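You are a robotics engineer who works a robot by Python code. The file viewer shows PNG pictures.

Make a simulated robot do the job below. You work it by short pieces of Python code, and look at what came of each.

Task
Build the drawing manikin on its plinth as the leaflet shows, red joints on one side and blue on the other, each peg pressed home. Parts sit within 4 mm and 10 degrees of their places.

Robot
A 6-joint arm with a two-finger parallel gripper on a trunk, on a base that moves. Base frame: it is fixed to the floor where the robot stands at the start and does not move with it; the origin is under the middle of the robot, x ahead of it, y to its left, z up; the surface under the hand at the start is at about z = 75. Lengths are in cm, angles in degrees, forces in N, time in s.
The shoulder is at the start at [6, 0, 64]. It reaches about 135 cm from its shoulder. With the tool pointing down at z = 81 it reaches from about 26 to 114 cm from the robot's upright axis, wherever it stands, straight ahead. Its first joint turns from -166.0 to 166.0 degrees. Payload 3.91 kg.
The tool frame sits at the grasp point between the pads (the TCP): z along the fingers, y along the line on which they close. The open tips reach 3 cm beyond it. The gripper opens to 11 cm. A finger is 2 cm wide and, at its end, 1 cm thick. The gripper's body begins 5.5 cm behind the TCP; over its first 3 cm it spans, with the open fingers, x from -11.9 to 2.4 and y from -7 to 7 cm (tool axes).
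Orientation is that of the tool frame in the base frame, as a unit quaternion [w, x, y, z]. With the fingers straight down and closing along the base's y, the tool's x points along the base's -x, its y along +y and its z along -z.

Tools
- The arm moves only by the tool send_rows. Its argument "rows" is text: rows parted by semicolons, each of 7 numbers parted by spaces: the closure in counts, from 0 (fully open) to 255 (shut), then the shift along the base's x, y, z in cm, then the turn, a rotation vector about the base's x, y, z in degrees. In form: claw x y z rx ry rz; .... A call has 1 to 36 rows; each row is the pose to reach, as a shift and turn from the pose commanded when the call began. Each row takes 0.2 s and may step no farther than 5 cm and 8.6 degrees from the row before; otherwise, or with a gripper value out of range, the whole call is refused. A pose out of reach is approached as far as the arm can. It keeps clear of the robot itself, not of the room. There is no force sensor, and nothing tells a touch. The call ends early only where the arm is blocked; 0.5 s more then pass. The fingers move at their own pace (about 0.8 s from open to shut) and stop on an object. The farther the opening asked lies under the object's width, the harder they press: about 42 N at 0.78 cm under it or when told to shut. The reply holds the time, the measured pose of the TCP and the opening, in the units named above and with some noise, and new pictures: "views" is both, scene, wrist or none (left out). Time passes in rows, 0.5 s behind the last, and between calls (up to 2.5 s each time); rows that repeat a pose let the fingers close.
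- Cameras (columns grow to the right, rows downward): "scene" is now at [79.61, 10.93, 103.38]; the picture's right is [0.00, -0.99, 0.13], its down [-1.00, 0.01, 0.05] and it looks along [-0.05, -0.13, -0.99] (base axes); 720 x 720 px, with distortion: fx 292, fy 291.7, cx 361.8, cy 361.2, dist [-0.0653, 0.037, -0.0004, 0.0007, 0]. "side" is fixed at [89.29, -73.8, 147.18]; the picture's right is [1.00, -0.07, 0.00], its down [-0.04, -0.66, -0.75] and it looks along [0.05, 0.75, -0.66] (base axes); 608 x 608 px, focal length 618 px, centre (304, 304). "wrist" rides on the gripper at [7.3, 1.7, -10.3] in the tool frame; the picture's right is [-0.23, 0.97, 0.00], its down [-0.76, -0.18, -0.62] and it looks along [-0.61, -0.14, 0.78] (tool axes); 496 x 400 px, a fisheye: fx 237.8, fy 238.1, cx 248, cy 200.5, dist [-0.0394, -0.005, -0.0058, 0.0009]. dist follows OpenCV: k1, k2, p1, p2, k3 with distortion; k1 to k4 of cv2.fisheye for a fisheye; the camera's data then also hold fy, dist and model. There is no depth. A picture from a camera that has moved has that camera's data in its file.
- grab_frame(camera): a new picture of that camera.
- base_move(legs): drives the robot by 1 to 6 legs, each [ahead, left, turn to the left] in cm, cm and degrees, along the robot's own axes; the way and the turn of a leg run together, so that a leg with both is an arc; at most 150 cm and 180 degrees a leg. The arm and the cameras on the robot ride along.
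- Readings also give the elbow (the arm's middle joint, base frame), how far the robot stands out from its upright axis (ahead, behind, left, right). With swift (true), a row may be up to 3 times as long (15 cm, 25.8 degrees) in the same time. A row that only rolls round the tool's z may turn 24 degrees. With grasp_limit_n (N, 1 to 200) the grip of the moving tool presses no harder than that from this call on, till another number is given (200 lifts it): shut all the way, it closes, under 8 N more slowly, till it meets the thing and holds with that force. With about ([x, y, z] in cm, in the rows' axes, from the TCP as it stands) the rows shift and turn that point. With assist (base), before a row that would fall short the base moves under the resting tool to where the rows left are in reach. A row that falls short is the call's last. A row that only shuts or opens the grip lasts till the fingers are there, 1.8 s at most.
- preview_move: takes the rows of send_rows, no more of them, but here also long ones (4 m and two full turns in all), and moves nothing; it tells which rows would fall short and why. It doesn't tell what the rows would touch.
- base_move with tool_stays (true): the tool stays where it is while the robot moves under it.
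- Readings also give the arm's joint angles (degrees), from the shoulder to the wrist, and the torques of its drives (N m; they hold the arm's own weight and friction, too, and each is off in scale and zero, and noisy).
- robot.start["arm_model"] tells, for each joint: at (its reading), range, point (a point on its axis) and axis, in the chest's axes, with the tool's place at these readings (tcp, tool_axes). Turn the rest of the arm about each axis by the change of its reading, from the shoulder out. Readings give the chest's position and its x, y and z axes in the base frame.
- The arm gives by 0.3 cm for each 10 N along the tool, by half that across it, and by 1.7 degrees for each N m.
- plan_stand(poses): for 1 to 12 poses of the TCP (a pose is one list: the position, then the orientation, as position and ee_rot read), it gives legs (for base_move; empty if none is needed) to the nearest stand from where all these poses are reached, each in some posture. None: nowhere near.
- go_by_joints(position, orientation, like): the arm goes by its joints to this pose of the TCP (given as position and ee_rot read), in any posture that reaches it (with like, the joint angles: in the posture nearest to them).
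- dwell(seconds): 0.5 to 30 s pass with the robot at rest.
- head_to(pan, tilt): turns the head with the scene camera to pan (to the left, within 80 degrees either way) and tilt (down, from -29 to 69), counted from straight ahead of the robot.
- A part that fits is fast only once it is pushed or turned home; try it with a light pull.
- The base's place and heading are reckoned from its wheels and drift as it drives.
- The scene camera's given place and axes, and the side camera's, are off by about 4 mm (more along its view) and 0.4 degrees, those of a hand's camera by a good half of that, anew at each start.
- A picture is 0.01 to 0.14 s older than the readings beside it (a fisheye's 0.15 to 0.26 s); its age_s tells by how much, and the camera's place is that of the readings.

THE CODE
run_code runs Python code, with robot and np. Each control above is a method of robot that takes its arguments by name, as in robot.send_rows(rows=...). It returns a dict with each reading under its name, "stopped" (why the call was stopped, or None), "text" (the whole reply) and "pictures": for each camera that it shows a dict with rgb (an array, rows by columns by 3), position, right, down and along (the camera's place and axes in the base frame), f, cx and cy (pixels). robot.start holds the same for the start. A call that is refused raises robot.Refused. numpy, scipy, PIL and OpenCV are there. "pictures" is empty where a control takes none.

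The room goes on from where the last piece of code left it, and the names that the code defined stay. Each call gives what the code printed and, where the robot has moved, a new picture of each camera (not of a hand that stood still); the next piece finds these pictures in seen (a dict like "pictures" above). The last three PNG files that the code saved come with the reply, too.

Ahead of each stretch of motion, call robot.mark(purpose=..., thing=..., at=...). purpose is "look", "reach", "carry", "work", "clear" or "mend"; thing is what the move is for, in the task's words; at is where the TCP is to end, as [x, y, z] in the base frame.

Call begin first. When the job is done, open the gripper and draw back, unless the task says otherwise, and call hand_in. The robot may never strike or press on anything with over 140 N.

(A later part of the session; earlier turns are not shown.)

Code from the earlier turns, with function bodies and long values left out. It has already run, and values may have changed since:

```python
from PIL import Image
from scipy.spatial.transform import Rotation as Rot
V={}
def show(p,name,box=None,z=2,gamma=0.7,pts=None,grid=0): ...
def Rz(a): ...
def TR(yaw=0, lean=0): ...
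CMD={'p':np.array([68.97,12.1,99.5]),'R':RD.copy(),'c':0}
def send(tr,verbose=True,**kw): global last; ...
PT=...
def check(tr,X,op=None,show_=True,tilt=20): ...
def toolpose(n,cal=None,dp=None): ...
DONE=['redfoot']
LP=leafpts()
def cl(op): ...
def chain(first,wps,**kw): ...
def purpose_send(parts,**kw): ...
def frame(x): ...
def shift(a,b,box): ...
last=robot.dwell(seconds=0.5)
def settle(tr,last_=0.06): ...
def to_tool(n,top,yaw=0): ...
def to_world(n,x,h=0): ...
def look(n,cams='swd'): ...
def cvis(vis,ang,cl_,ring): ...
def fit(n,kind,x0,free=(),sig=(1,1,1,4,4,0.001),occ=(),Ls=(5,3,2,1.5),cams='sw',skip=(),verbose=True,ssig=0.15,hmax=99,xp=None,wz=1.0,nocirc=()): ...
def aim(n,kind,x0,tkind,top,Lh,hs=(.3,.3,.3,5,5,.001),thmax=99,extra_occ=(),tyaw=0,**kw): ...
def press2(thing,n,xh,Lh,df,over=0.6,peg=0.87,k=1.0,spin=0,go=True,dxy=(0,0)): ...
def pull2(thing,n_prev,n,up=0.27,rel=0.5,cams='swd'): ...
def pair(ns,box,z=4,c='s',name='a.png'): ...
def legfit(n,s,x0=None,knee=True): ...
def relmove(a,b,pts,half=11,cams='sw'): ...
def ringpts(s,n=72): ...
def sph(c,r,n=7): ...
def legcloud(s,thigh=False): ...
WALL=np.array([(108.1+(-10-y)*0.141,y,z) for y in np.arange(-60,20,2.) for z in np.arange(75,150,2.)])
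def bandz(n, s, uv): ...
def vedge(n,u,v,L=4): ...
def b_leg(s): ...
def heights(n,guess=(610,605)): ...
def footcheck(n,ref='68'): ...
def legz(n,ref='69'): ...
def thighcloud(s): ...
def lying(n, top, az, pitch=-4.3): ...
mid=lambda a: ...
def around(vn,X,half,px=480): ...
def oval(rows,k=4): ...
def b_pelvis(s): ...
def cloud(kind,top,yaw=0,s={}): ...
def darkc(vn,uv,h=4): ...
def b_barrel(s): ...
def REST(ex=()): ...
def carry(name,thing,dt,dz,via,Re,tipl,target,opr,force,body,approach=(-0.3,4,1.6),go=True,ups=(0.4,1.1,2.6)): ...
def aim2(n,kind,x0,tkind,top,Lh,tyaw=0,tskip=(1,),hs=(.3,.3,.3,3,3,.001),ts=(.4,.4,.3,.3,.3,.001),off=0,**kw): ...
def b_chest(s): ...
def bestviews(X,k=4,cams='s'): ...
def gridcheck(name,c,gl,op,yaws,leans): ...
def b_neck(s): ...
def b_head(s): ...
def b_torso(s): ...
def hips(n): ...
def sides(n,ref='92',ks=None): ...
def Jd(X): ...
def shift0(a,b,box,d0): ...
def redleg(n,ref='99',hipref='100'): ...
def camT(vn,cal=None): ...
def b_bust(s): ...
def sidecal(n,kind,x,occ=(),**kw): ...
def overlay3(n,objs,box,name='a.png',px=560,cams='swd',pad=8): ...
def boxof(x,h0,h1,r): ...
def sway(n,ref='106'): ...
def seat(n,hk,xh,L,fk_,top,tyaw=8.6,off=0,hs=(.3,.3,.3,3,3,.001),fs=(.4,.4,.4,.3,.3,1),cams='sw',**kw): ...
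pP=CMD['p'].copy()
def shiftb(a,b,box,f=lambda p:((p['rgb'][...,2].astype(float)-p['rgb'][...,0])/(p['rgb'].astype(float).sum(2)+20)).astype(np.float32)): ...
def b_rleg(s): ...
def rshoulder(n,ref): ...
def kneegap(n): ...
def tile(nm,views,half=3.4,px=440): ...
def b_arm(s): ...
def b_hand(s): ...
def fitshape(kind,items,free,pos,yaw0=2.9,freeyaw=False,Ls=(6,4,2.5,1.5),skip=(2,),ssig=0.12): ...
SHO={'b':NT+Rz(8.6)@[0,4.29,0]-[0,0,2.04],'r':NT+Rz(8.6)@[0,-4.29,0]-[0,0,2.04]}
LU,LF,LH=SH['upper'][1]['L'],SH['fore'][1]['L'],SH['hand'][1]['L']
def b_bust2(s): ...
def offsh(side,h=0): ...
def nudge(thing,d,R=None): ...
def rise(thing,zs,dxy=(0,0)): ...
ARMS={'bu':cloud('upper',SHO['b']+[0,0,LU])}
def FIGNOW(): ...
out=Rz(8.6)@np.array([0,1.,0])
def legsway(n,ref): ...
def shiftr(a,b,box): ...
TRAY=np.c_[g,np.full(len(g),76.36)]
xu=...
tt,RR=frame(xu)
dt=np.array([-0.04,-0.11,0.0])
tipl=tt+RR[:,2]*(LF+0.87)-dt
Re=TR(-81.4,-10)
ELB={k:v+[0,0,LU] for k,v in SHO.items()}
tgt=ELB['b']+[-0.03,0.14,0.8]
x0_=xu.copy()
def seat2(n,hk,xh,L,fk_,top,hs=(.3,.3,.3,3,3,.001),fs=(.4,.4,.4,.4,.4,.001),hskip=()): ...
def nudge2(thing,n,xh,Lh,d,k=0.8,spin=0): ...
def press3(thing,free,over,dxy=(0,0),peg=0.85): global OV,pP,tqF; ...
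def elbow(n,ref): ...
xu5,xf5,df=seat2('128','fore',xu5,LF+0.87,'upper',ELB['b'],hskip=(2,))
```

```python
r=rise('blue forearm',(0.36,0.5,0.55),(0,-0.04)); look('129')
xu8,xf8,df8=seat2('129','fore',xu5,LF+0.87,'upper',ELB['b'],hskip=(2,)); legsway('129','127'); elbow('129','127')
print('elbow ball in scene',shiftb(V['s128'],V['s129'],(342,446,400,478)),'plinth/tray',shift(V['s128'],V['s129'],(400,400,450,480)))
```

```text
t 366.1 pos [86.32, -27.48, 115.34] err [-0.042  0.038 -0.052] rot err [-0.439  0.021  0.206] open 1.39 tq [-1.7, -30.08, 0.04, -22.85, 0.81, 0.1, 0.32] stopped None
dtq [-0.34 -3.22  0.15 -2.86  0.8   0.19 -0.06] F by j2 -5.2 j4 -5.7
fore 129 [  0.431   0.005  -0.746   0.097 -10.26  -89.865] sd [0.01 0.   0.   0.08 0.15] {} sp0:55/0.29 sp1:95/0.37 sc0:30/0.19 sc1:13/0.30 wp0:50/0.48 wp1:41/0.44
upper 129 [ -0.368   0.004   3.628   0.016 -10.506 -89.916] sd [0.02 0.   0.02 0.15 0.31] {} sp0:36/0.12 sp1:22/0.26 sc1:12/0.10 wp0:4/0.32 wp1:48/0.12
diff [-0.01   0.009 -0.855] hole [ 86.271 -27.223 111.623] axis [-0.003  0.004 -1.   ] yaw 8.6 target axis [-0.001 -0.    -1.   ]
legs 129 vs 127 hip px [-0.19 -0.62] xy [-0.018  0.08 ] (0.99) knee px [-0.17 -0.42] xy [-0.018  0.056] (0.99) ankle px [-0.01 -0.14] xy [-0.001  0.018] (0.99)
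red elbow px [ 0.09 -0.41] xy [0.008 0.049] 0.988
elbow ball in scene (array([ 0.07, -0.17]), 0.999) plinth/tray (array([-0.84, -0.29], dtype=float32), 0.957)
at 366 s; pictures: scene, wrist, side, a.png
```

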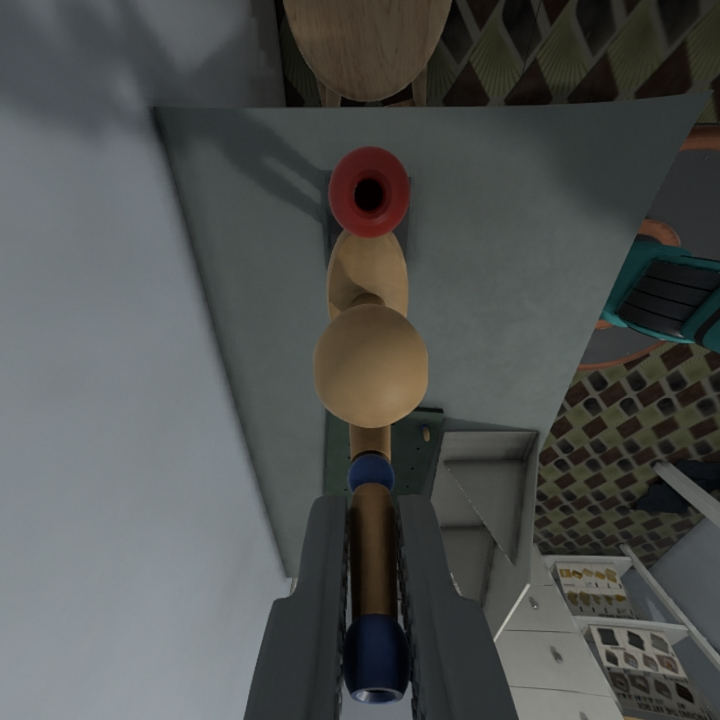

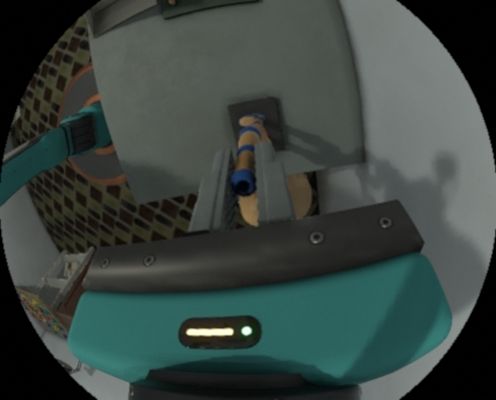

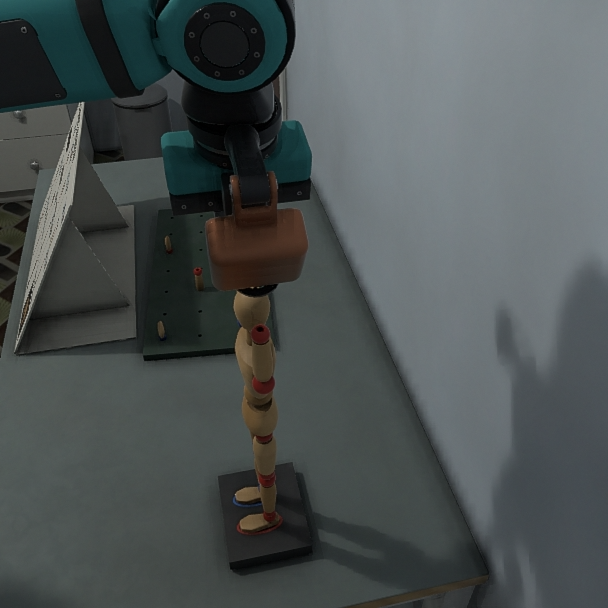

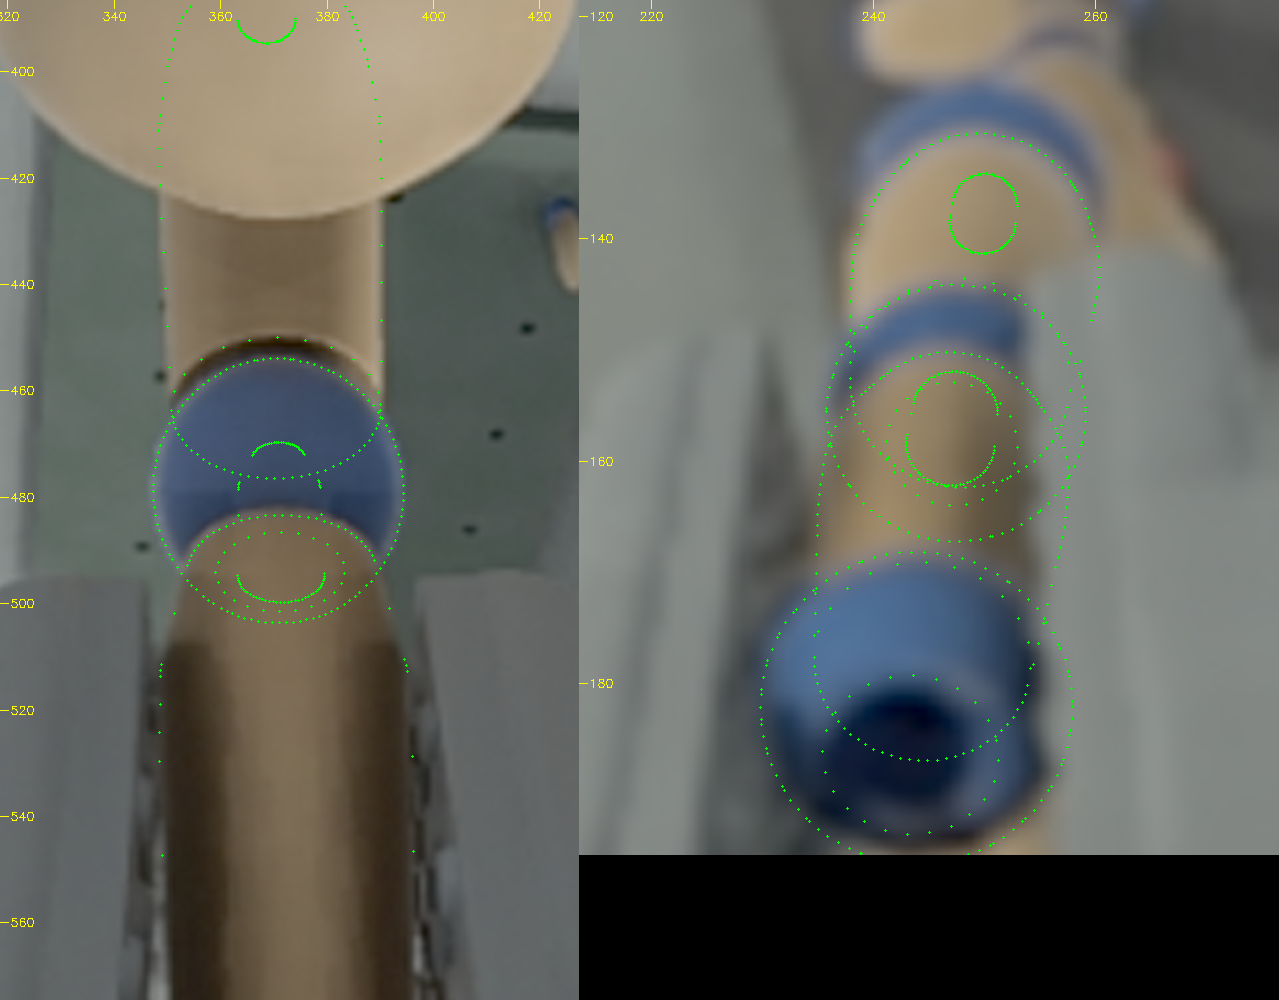

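```python
DONE.append('bluefore'); ELB['b']=np.array([86.31,-27.24,111.61]); ARMS['bf']=cloud('fore',ELB['b']+[0,0,LF])
R0=CMD['R']; p=pP+[0,-0.04,0.38]; c=cl(2.8)
rel=[(p,R0,c),(p,R0,c),(p+out*0.4+[0,0,0.8],R0,c),(p+out*2.0+[0,0,2.4],R0,c)]
Ru=TR(-87.1,-10); Xg=np.array(PT['redfore'][:3])-[0,0,2.2]; pg=Xg-Ru@np.array([0,0,1.5])
tr=settle(chain(rel,[((84,-19,118.6),R0,c),((80,-7,113),TR(-84,-10),c),((77,7,96),TR(-86,-10),c),(pg+[0,-0.5,6.0],Ru,c),(pg+[0,0,2.6],Ru,c,3),(pg,Ru,c,1.8)],v=4.4))
UR=cloud('fore',np.array(PT['redfore'][:3]))
ws=[check(tr[1:],X) for X in(FIGNOW(),WALL,LP,REST(['redfore']),UR,TRAY)]; print(len(tr))
if min(min(w.values()) for w in ws)>=0.45:
    r=purpose_send([(('clear','blue forearm'),tr[:4]),(('reach','red forearm'),tr[4:])]); look('130')
    xu,su,E=fit('130','fore',to_tool('130',np.array(PT['redfore'][:3]),2.9),sig=(.5,.5,.3,.3,.3,.001),skip=(2,),Ls=(9,5,2,1.5))
    print(to_world('130',xu)[0], 'contact in tool',frame(xu)[0]+frame(xu)[1][:,2]*2.2); overlay3('130',[('fore',xu)],boxof(xu,0,5,1.1),cams='sw'); sway('130','125'); elbow('130','125')
```

```text
rows 20 {'fore': 15.3, 'wrist': 15.4, 'body': 4.7, 'neck': 7.6, 'wcam': 9.0, 'scam': 3.4, 'brk': 9.9, 'fing': 0.7} q end [-35.   8.   0. 111.  10.  57. 117.] j6 max 103.0 j7 79.0 118.0
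rows 20 {'fore': 25.7, 'wrist': 19.2, 'body': 16.9, 'neck': 20.3, 'wcam': 20.6, 'scam': 20.6, 'brk': 22.4, 'fing': 21.3} q end [-35.   8.   0. 111.  10.  57. 117.] j6 max 103.0 j7 79.0 118.0
rows 20 {'fore': 2.9, 'wrist': 9.9, 'body': 7.4, 'neck': 11.5, 'wcam': 15.3, 'scam': 11.4, 'brk': 13.1, 'fing': 9.8} q end [-35.   8.   0. 111.  10.  57. 117.] j6 max 103.0 j7 79.0 118.0
rows 20 {'fore': 19.5, 'wrist': 17.3, 'body': 9.0, 'neck': 12.2, 'wcam': 13.0, 'scam': 2.7, 'brk': 9.9, 'fing': 10.1} q end [-35.   8.   0. 111.  10.  57. 117.] j6 max 103.0 j7 79.0 118.0
rows 20 {'fore': 19.5, 'wrist': 15.4, 'body': 4.7, 'neck': 7.6, 'wcam': 9.1, 'scam': 6.7, 'brk': 10.2, 'fing': 0.7} q end [-35.   8.   0. 111.  10.  57. 117.] j6 max 103.0 j7 79.0 118.0
rows 20 {'fore': 22.7, 'wrist': 19.2, 'body': 8.7, 'neck': 11.9, 'wcam': 13.5, 'scam': 4.9, 'brk': 12.8, 'fing': 0.6} q end [-35.   8.   0. 111.  10.  57. 117.] j6 max 103.0 j7 79.0 118.0
21
t 367.4 pos [86.04, -25.54, 117.68] err [-0.023  0.001  0.058] rot err [-0.448  0.043 -0.042] open 2.78 tq [-0.53, -25.84, 0.02, -19.79, 0.16, 0.01, 0.34] stopped None
t 371.6 pos [76.24, 12.61, 80.15] err [0.023 0.033 0.082] rot err [-0.339 -0.217  0.416] open 2.78 tq [-0.6, -29.45, -0.11, -19.74, 0.09, -0.04, 0.32] stopped None
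fore 130 [  0.347  -0.046  -0.594   0.075  -9.604 -89.637] sd [0.01 0.   0.   0.07 0.11] {} sp0:78/0.21 sp1:96/0.28 sc0:24/0.29 sc1:13/0.19 wp0:67/0.61 wp1:58/0.26
[76.104 12.777 80.81 ] contact in tool [-0.02  -0.049  1.575]
sway 130 vs 125 rsh px [ 0.52 -0.11] xy [0.047 0.009] (1.00) hip px [ 0.23 -0.09] xy [0.024 0.009] (0.99) knee px [ 0.04 -0.05] xy [0.004 0.006] (1.00)
red elbow px [ 0.76 -0.35] xy [0.063 0.038] 0.987
at 372 s; pictures: scene, wrist, side, a.png
```

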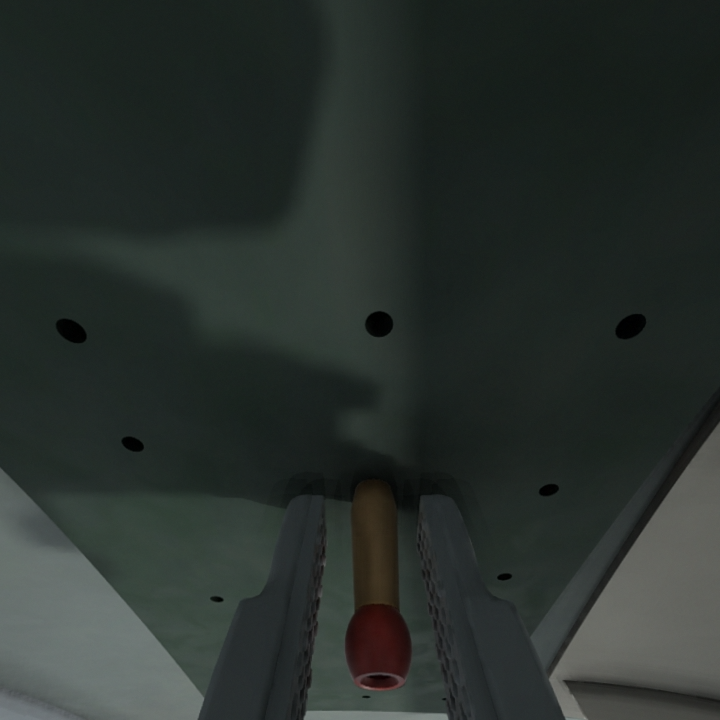

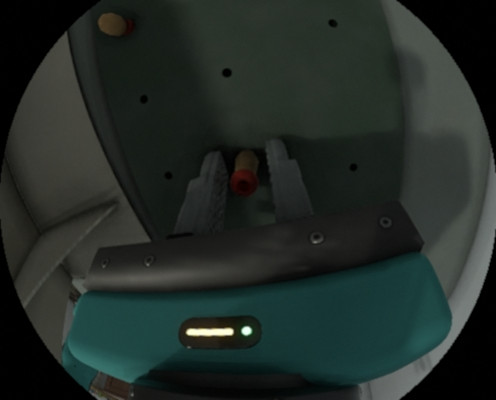

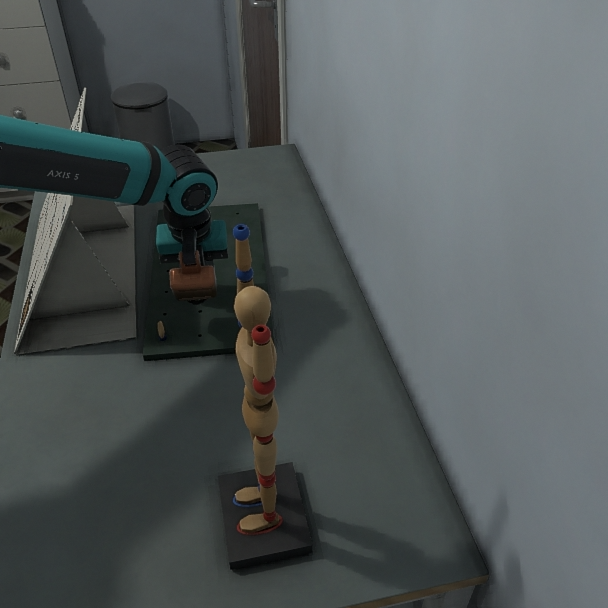

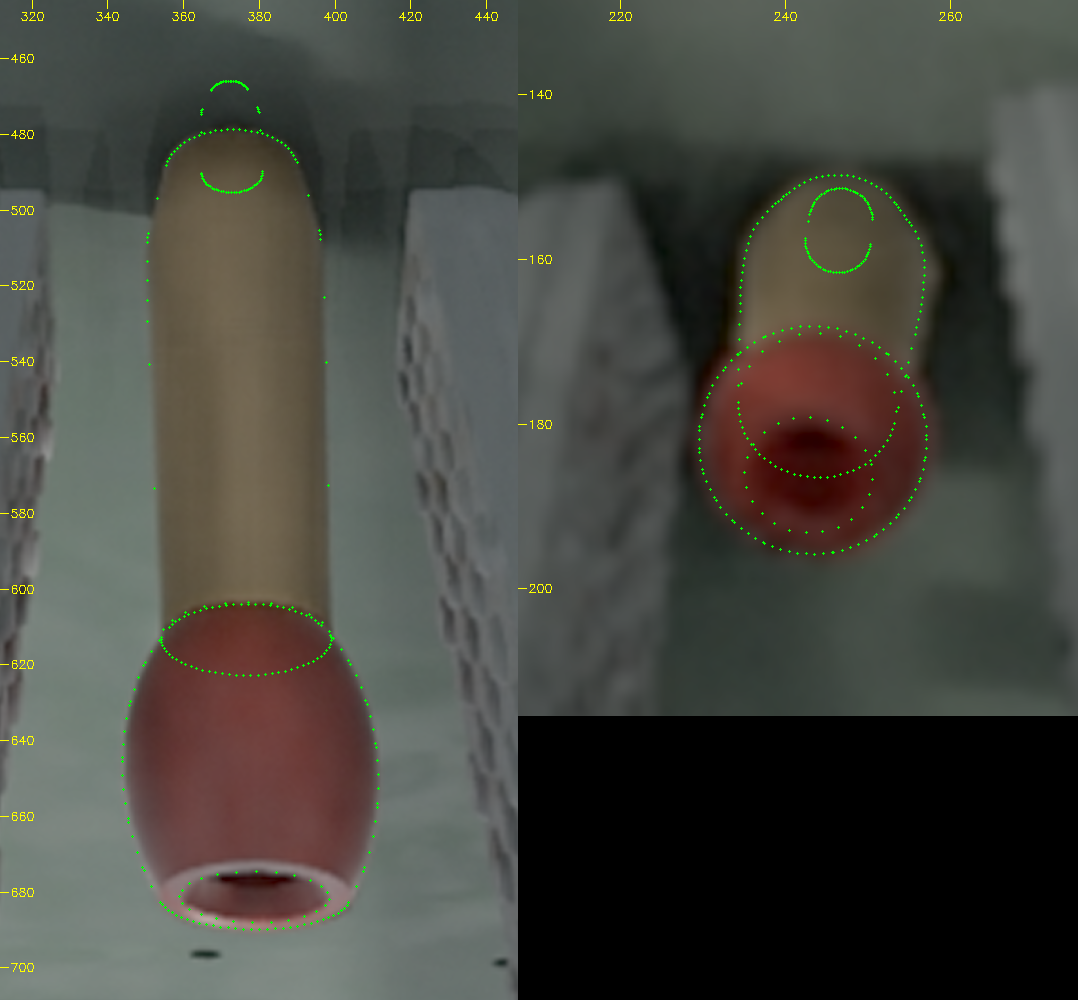

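```python
for n in('126','127'):
    b_,_,E=fit(n,'upper',to_tool(n,ELB['r'],8.6),sig=(.4,.4,.15,.4,.4,.001),Ls=(9,5,2,1.5),skip=(1,2),cams='s',verbose=False); print(n,to_world(n,b_)[0])
elbow('130','127')
tt,RR=frame(xu); dt=np.array([-0.02,-0.06,0.0]); tipl=tt+RR[:,2]*(LF+0.87)-dt; tipl[1]=0
Re=TR(-81.4,-10); tgt=np.array([87.74,-35.72+0.16,111.58+0.8])
tr=carry('redfore','red forearm',dt,0,[(np.array([0.0,-0.1,3.6]),None),(np.array([77,8,95.]),None),(np.array([79.5,-9,113.]),TR(-84,-10)),(np.array([81,-24,119.]),Re),(np.array([83.2,-32.5,119.6]),Re)],Re,tipl,tgt,(1.15,1.55),20,FIGNOW(),approach=(-1.3,0.7,1.6))
look('131')
x0_=xu.copy(); x0_[:3]-=dt; x0_[1]=0.01
xu5,xf5,df=seat2('131','fore',x0_,LF+0.87,'upper',ELB['r'])
```

```text
126 [ 87.648 -35.723 111.473]
127 [ 87.696 -35.725 111.632]
red elbow px [ 0.68 -0.26] xy [0.057 0.027] 0.987
rows 29 {'fore': 18.8, 'wrist': 16.8, 'body': 7.9, 'neck': 11.9, 'wcam': 12.0, 'scam': 3.0, 'brk': 9.1, 'fing': 2.2} q end [ 11.   7.   0.  72.  10. 104.  73.] j6 max 106.0 j7 73.0 118.0
rows 29 {'fore': 25.2, 'wrist': 18.7, 'body': 16.7, 'neck': 20.1, 'wcam': 20.3, 'scam': 20.4, 'brk': 22.1, 'fing': 21.7} q end [ 11.   7.   0.  72.  10. 104.  73.] j6 max 106.0 j7 73.0 118.0
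rows 29 {'fore': 2.8, 'wrist': 9.8, 'body': 7.4, 'neck': 11.4, 'wcam': 15.4, 'scam': 11.4, 'brk': 13.3, 'fing': 10.4} q end [ 11.   7.   0.  72.  10. 104.  73.] j6 max 106.0 j7 73.0 118.0
rows 29 {'fore': 19.5, 'wrist': 17.3, 'body': 8.9, 'neck': 12.2, 'wcam': 13.0, 'scam': 2.6, 'brk': 9.9, 'fing': 10.3} q end [ 11.   7.   0.  72.  10. 104.  73.] j6 max 106.0 j7 73.0 118.0
held [np.float64(0.6), np.float64(12.1)] target [ 87.784 -35.852 117.032]
t 374.1 pos [76.16, 12.49, 80.18] err [ 0.001 -0.064  0.115] rot err [-0.329 -0.372  0.324] open 1.4 tq [-1.86, -29.13, -0.07, -19.22, 0.21, -0.34, 0.27] stopped None
t 380.0 pos [87.82, -35.95, 117.16] err [ 0.036 -0.098  0.128] rot err [-0.046 -0.283  0.174] open 1.4 tq [-1.25, -29.58, -0.2, -19.84, 0.13, -0.1, 0.39] stopped None
fore 131 [  0.456  -0.006  -0.503  -0.394  -9.114 -89.637] sd [0.01 0.   0.   0.11 0.21] {} sp0:42/0.48 sp1:78/0.36 sp2:38/0.45 sc0:22/0.60 wp0:50/0.21 wp1:39/0.68
upper 131 [ -0.613   0.05    5.565   0.195 -10.918 -89.757] sd [0.02 0.01 0.03 0.13 0.22] {} sp0:67/0.21 sp1:41/0.21 sc0:19/0.28 sc1:10/0.24 wp0:9/0.16 wp1:46/0.30
diff [-0.035  0.078  0.862] hole [ 87.768 -35.599 111.581] axis [ 0.008  0.015 -1.   ] yaw 8.4 target axis [ 0.003 -0.017 -1.   ]
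at 380 s; pictures: scene, wrist, side, a.png
```

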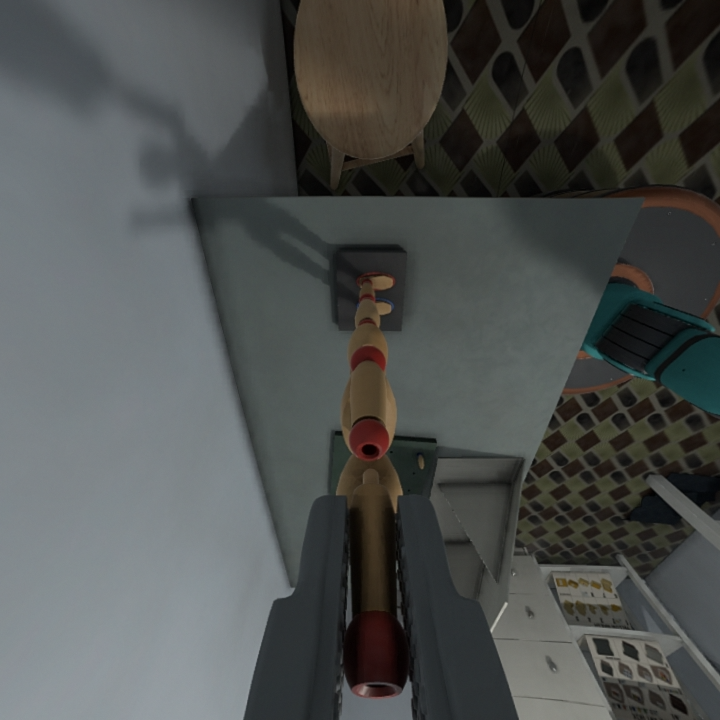

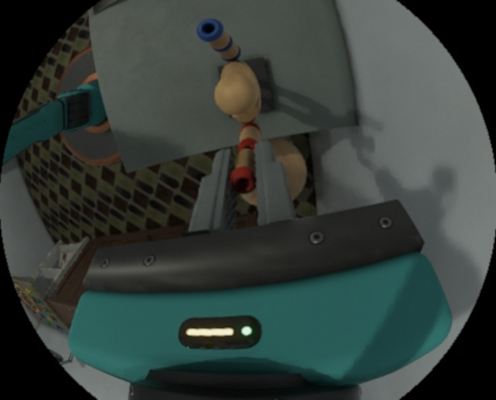

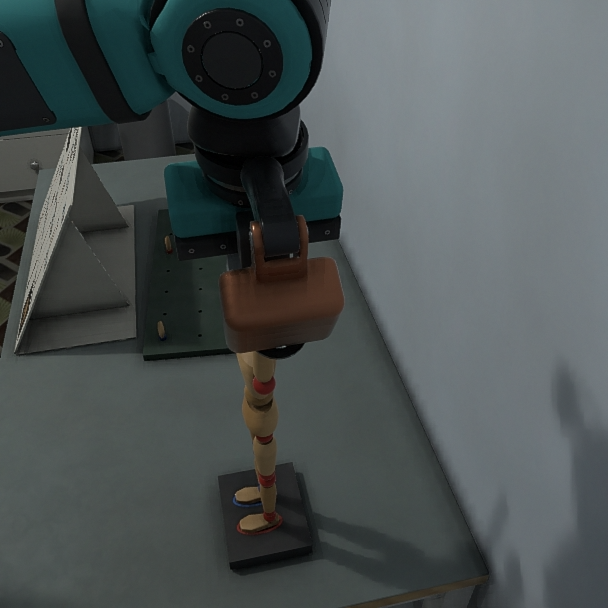

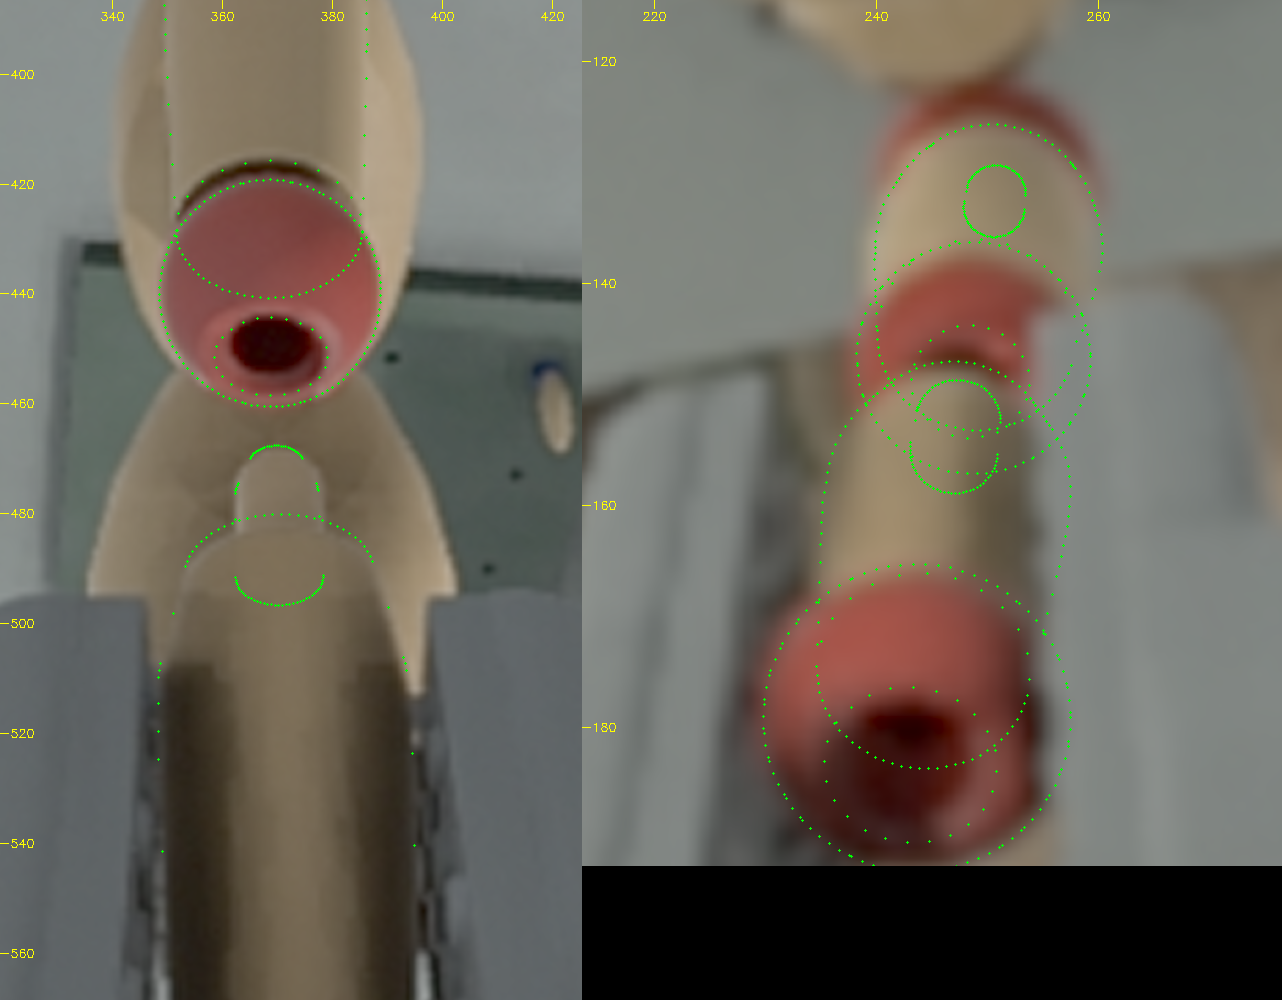

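```python
for x0_ in([0.42,0,-0.66,0,-10.0,-89.64],[0.45,0,-0.7,0,-10.6,-89.64]):
    xu5,xf5,df=seat2('131','fore',np.array(x0_),LF+0.87,'upper',ELB['r'])
overlay3('131',[('upper',xf5),('fore',xu5)],boxof(xu5,-0.3,7,1.0),cams='sw',px=700)
```

```text
fore 131 [  0.534  -0.003  -0.636  -0.29  -10.84  -89.64 ] sd [0.01 0.   0.   0.09 0.22] {} sp0:69/0.52 sp1:93/0.51 sp2:39/0.86 sc0:20/0.29 sc1:12/0.78 wp0:49/0.43 wp1:28/0.46
upper 131 [ -0.614   0.049   5.564   0.187 -10.909 -89.757] sd [0.02 0.01 0.03 0.13 0.22] {} sp0:67/0.19 sp1:41/0.21 sc0:19/0.28 sc1:9/0.26 wp0:12/0.21 wp1:46/0.32
diff [-0.025 -0.025  1.005] hole [ 87.768 -35.6   111.582] axis [ 0.011 -0.015 -1.   ] yaw 8.4 target axis [ 0.003 -0.017 -1.   ]
fore 131 [  0.535  -0.003  -0.636  -0.312 -10.866 -89.64 ] sd [0.01 0.   0.   0.09 0.21] {} sp0:67/0.52 sp1:91/0.50 sp2:39/0.86 sc0:21/0.32 sc1:12/0.79 wp0:49/0.43 wp1:27/0.44
upper 131 [ -0.614   0.049   5.564   0.187 -10.909 -89.757] sd [0.02 0.01 0.03 0.13 0.22] {} sp0:67/0.19 sp1:41/0.21 sc0:19/0.28 sc1:9/0.26 wp0:12/0.21 wp1:46/0.32
diff [-0.023 -0.028  1.005] hole [ 87.768 -35.6   111.582] axis [ 0.011 -0.015 -1.   ] yaw 8.4 target axis [ 0.003 -0.017 -1.   ]
at 380 s; pictures: a.png
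```

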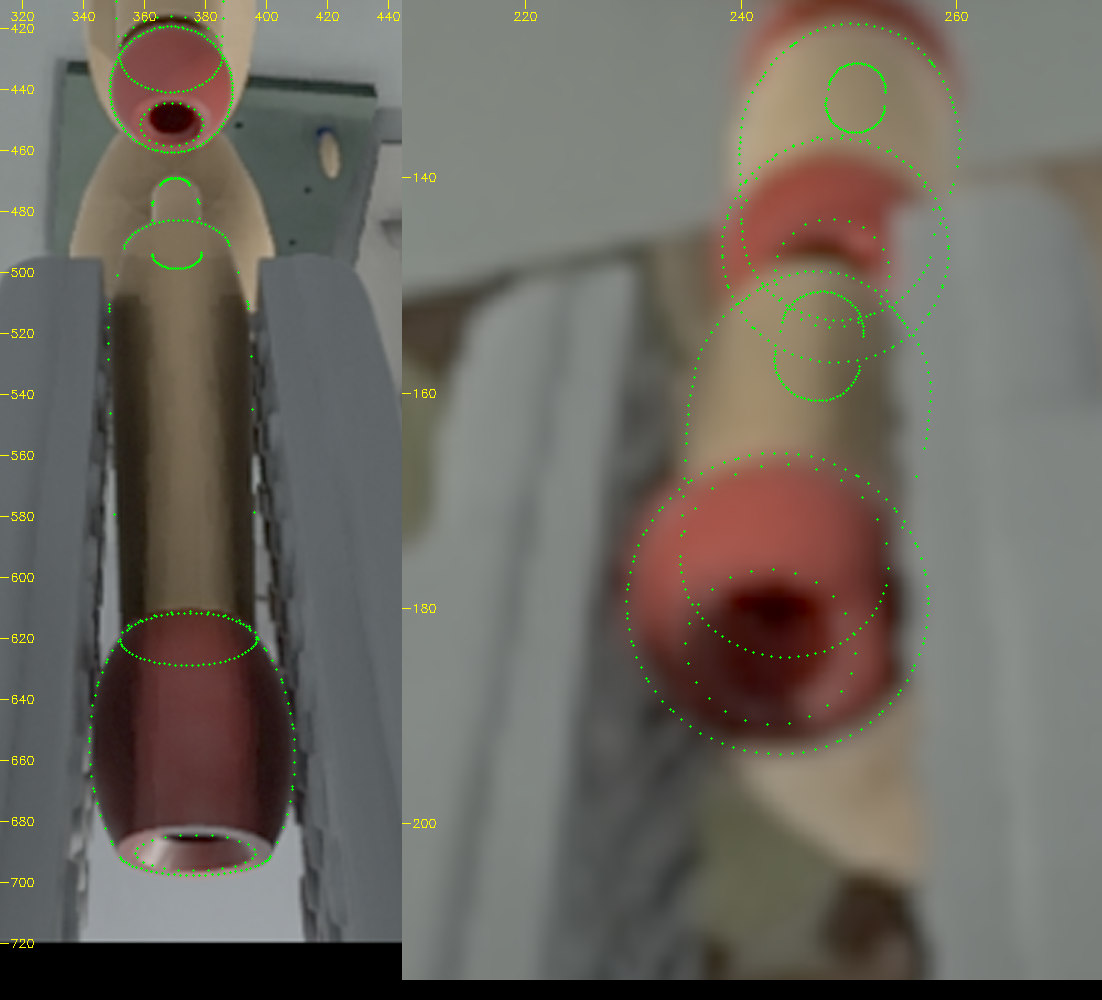

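```python
def press3(thing,free,over,dxy=(0,0),peg=0.85):
    global pP,tqF,OV
    tqF=np.array(last['joint torques']); R=CMD['R']; p0=CMD['p'].copy(); dz=free+peg; OV=over
    zs=([free*0.4,free*0.85] if free>0.6 else [free*0.55])+[free+0.25,free+0.62,dz+over*0.45,dz+over]
    tr=[(p0+np.r_[np.array(dxy),-z],R,255) for i,z in enumerate(zs)]
    robot.mark(purpose='work',thing=thing,at=[float(x) for x in (p0-[0,0,dz]).round(1)])
    r=send(tr); pP=CMD['p'].copy(); dq=np.array(r['joint torques'])-tqF; print('dtq',dq.round(2),'F by j2 %.1f j4 %.1f'%(dq[1]/0.62,dq[3]/0.5)); return r
r=press3('red forearm',0.98,0.40,(0.05,0.0)); look('132')
xu5,xf5,df=seat2('132','fore',xu5,LF+0.87,'upper',np.array([87.75,-35.65,111.58]),hskip=(2,)); sway('132','131')
```

```text
t 381.7 pos [87.74, -35.97, 115.5] err [-0.094 -0.118  0.698] rot err [-0.115 -0.538  0.227] open 1.41 tq [-2.17, -18.98, -0.16, -11.2, -0.24, -0.17, 0.33] stopped None
dtq [-0.92 10.6   0.04  8.64 -0.37 -0.07 -0.06] F by j2 17.1 j4 17.3
fore 132 [  0.489  -0.005  -0.653  -0.61  -11.113 -89.64 ] sd [0.02 0.01 0.01 0.15 0.33] {} sp0:25/0.62 sp1:47/0.82 sc0:14/0.31 sc1:1/0.17 wp0:22/0.65 wp1:37/0.13
upper 132 [ -0.278  -0.07    4.628   0.334 -13.557 -89.677] sd [0.02 0.01 0.03 0.14 0.27] {} sp0:28/0.31 sp1:55/0.43 sc0:6/1.04 sc1:14/0.24 wp0:12/0.91 wp1:35/0.26
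diff [ 0.161 -0.242  0.036] hole [ 87.658 -35.443 110.893] axis [ 0.021 -0.02  -1.   ] yaw 8.5 target axis [ 0.011 -0.065 -0.998]
sway 132 vs 131 rsh px [-0.14  3.76] xy [-0.02 -0.45] (0.99) hip px [-0.36  0.88] xy [-0.04 -0.11] (0.99) knee px [-0.17 -0.03] xy [-0.019  0.006] (1.00)
at 382 s; pictures: scene, wrist, side, a.png
```

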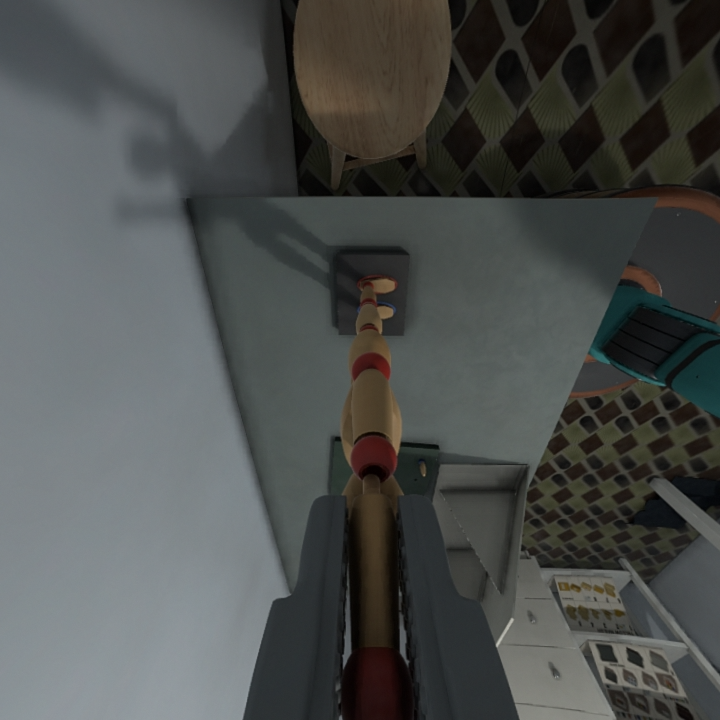

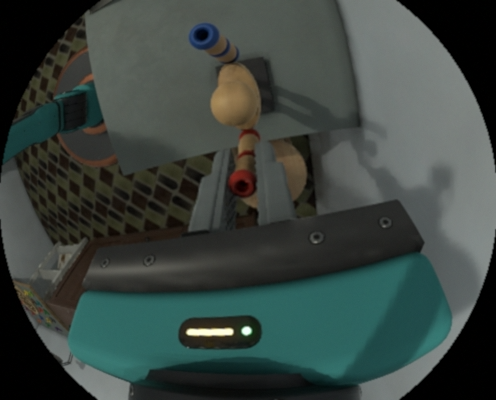

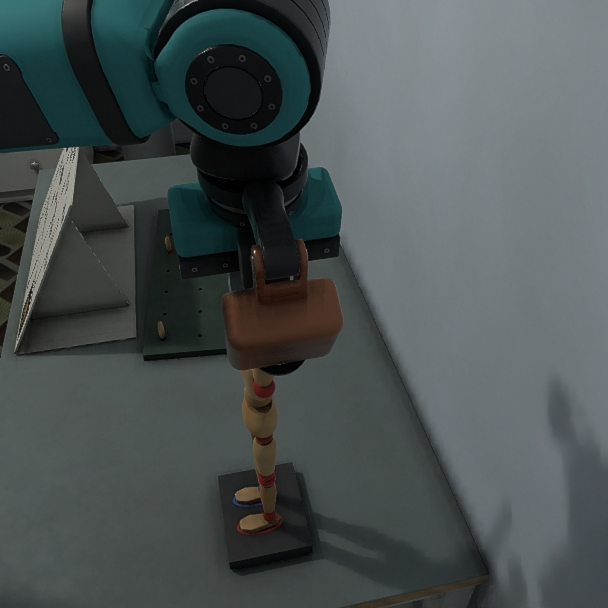

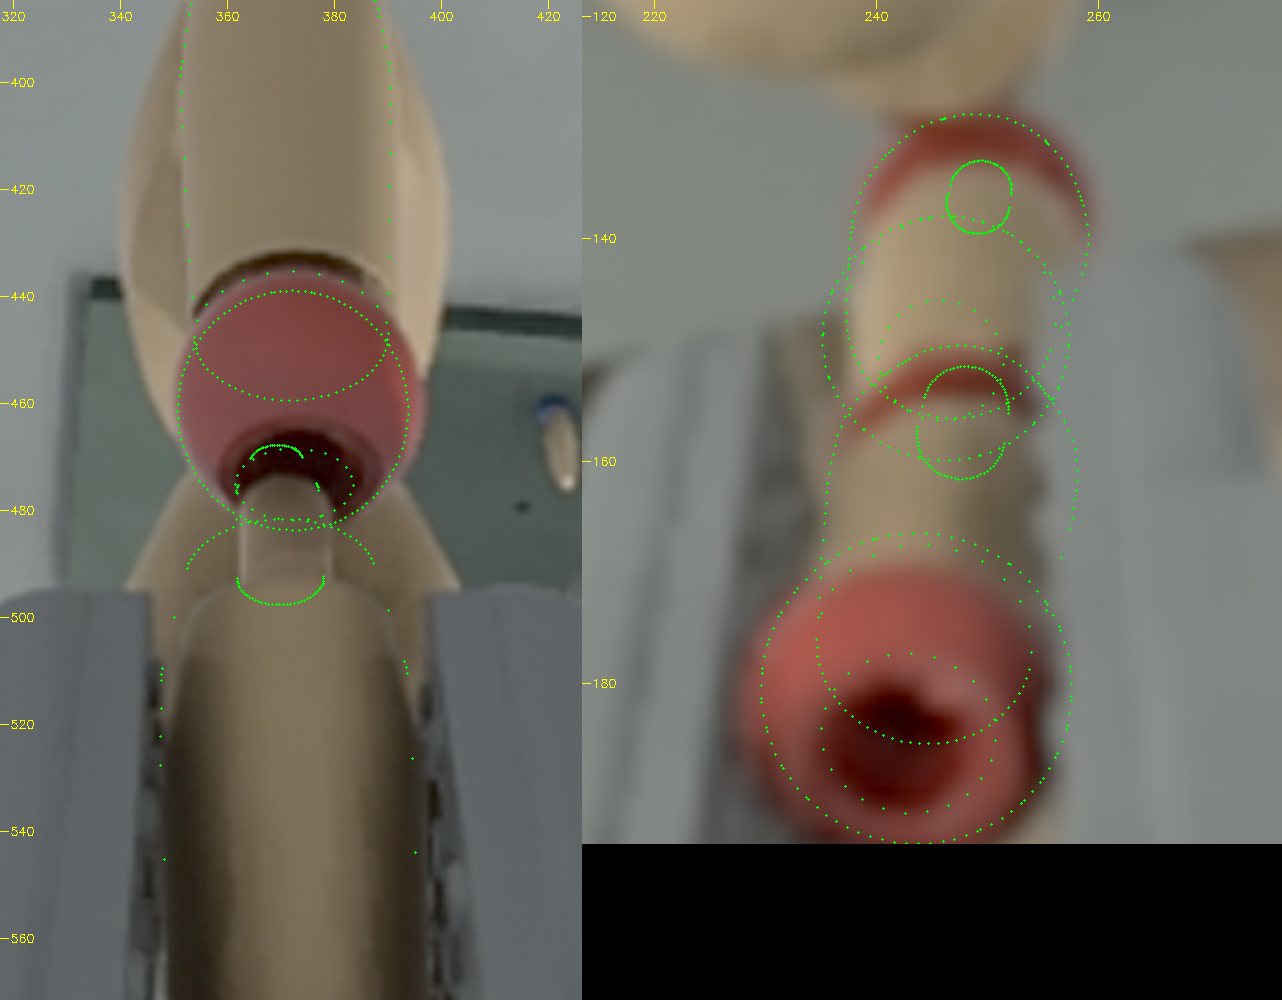

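```python
for x0_ in([0.6,0,-1.25,0,-12.0,-89.64],[0.7,0,-1.2,0,-14,-89.64]):
    a_,_,E=fit('132','fore',np.array(x0_),sig=(.4,.3,.4,3,4,.001),Ls=(8,4,2,1.5))
b0=to_tool('132',np.array([87.72,-36.15,111.45]),8.6); b0[4]+=2
b_,_,E=fit('132','upper',b0,sig=(.4,.4,.3,1,2,.001),occ=[('fore',a_)],Ls=(7,4,2,1.5),skip=(2,))
tw,Rw=to_world('132',a_,LF+0.87); hw,Rh=to_world('132',b_); print('diff',tw-hw,'hole',hw,'axis',Rw[:,2],'target axis',Rh[:,2])
overlay3('132',[('upper',b_),('fore',a_)],boxof(a_,0.5,8,1.0),cams='sw',px=700)
Image.fromarray(np.hstack([show(V['d'+n],None,(235,365,292,535),6,0.55,grid=10) for n in ['131','132']]+[show(V['s132'],None,(340,420,410,520),10.2,0.45,grid=20)])).save('b.png')
```

```text
fore 132 [  0.803   0.003  -1.094   0.056 -17.768 -89.64 ] sd [0.01 0.   0.01 0.09 0.21] {} sp0:28/0.43 sp1:99/0.31 sp2:43/0.24 sc1:13/0.14 wp0:49/0.70 wp1:19/0.31
fore 132 [  0.803   0.003  -1.094   0.056 -17.769 -89.64 ] sd [0.01 0.   0.01 0.09 0.21] {} sp0:28/0.43 sp1:99/0.31 sp2:43/0.24 sc1:13/0.14 wp0:49/0.70 wp1:19/0.31
upper 132 [ -0.907  -0.082   4.006   0.27   -9.058 -89.677] sd [0.02 0.   0.02 0.11 0.18] {} sp0:55/0.25 sp1:56/0.34 sc0:20/0.22 sc1:13/0.13 wp0:3/0.42 wp1:42/0.24
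diff [0.067 0.093 0.068] hole [ 87.755 -36.162 111.399] axis [ 0.027 -0.136 -0.99 ] target axis [ 0.     0.013 -1.   ]
Traceback (most recent call last):
  File "code218", line 7, in <module>
    Image.fromarray(np.hstack([show(V['d'+n],None,(235,365,292,535),6,0.55,grid=10) for n in ['131','132']]+[show(V['s132'],None,(340,420,410,520),10.2,0.45,grid=20)])).save('b.png')
                    ~~~~~~~~~^^^^^^^^^^^^^^^^^^^^^^^^^^^^^^^^^^^^^^^^^^^^^^^^^^^^^^^^^^^^^^^^^^^^^^^^^^^^^^^^^^^^^^^^^^^^^^^^^^^^^^^^^^^^^^^^^^^^^^^^^^^^^^^^^^^^^^^^^^
ValueError: all the input array dimensions except for the concatenation axis must match exactly, but along dimension 0, the array at index 0 has size 1020 and the array at index 2 has size 1019
at 382 s; pictures: a.png
```

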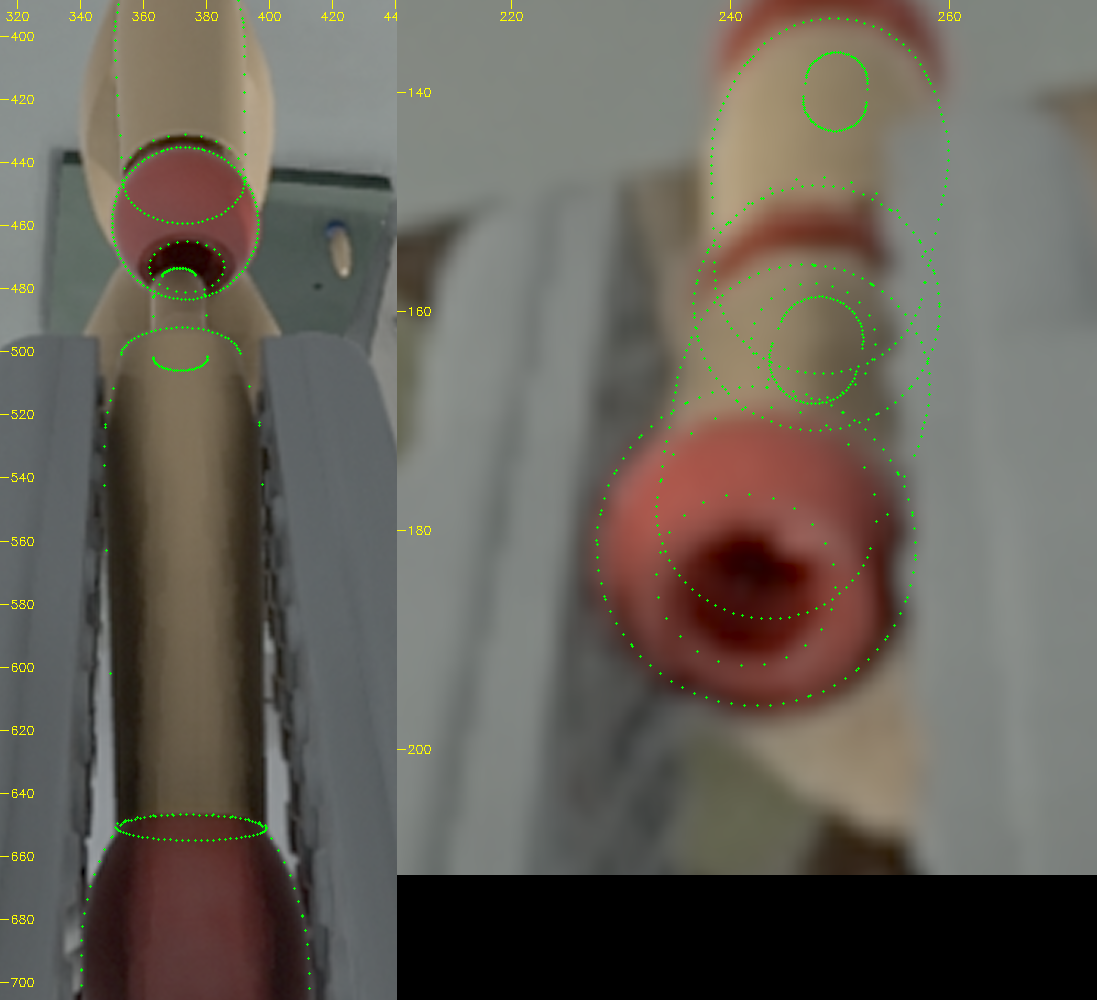

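```python
R=CMD['R']; robot.mark(purpose='mend',thing='red forearm',at=[float(x) for x in (pP+[0,0,1.5]).round(1)])
r=send([(pP+[0,0,z],R,255) for z in(0.5,0.95,1.42,1.5)]); look('133'); print('dtq',(np.array(r['joint torques'])-tqF).round(2))
sway('133','131')
xu5,xf5,df=seat2('133','fore',a_,LF+0.87,'upper',np.array([87.75,-35.65,111.58]),hs=(.4,.3,.4,3,4,.001))
Image.fromarray(np.hstack([show(V['d'+n],None,(235,365,292,535),6,0.55,grid=10) for n in ['131','132','133']])).save('b.png')
```

```text
t 382.9 pos [87.79, -35.77, 116.44] err [-0.044  0.082  0.138] rot err [-0.053 -0.29   0.248] open 1.4 tq [-1.06, -28.71, -0.09, -20.13, 0.17, 0.05, 0.37] stopped None
dtq [ 0.19  0.87  0.11 -0.29  0.04  0.15 -0.02]
sway 133 vs 131 rsh px [-0.05  0.07] xy [-0.005 -0.008] (1.00) hip px [-0.04  0.06] xy [-0.004 -0.008] (1.00) knee px [-0.02  0.03] xy [-0.002 -0.004] (1.00)
fore 133 [  0.85   -0.001  -1.11   -0.026 -18.589 -89.64 ] sd [0.01 0.   0.01 0.09 0.2 ] {} sp0:22/0.55 sp1:102/0.30 sp2:38/0.32 sc1:13/0.19 wp0:43/0.49 wp1:25/0.37
upper 133 [ -0.643  -0.015   4.752   0.254 -10.614 -89.725] sd [0.02 0.   0.02 0.12 0.2 ] {} sp0:59/0.20 sp1:49/0.28 sc0:26/0.28 sc1:12/0.06 wp0:12/0.56 wp1:44/0.44
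diff [ 0.066 -0.332  0.791] hole [ 87.824 -35.651 111.605] axis [ 0.028 -0.149 -0.988] yaw 8.5 target axis [ 0.001 -0.013 -1.   ]
at 383 s; pictures: scene, wrist, side, a.png, b.png
```

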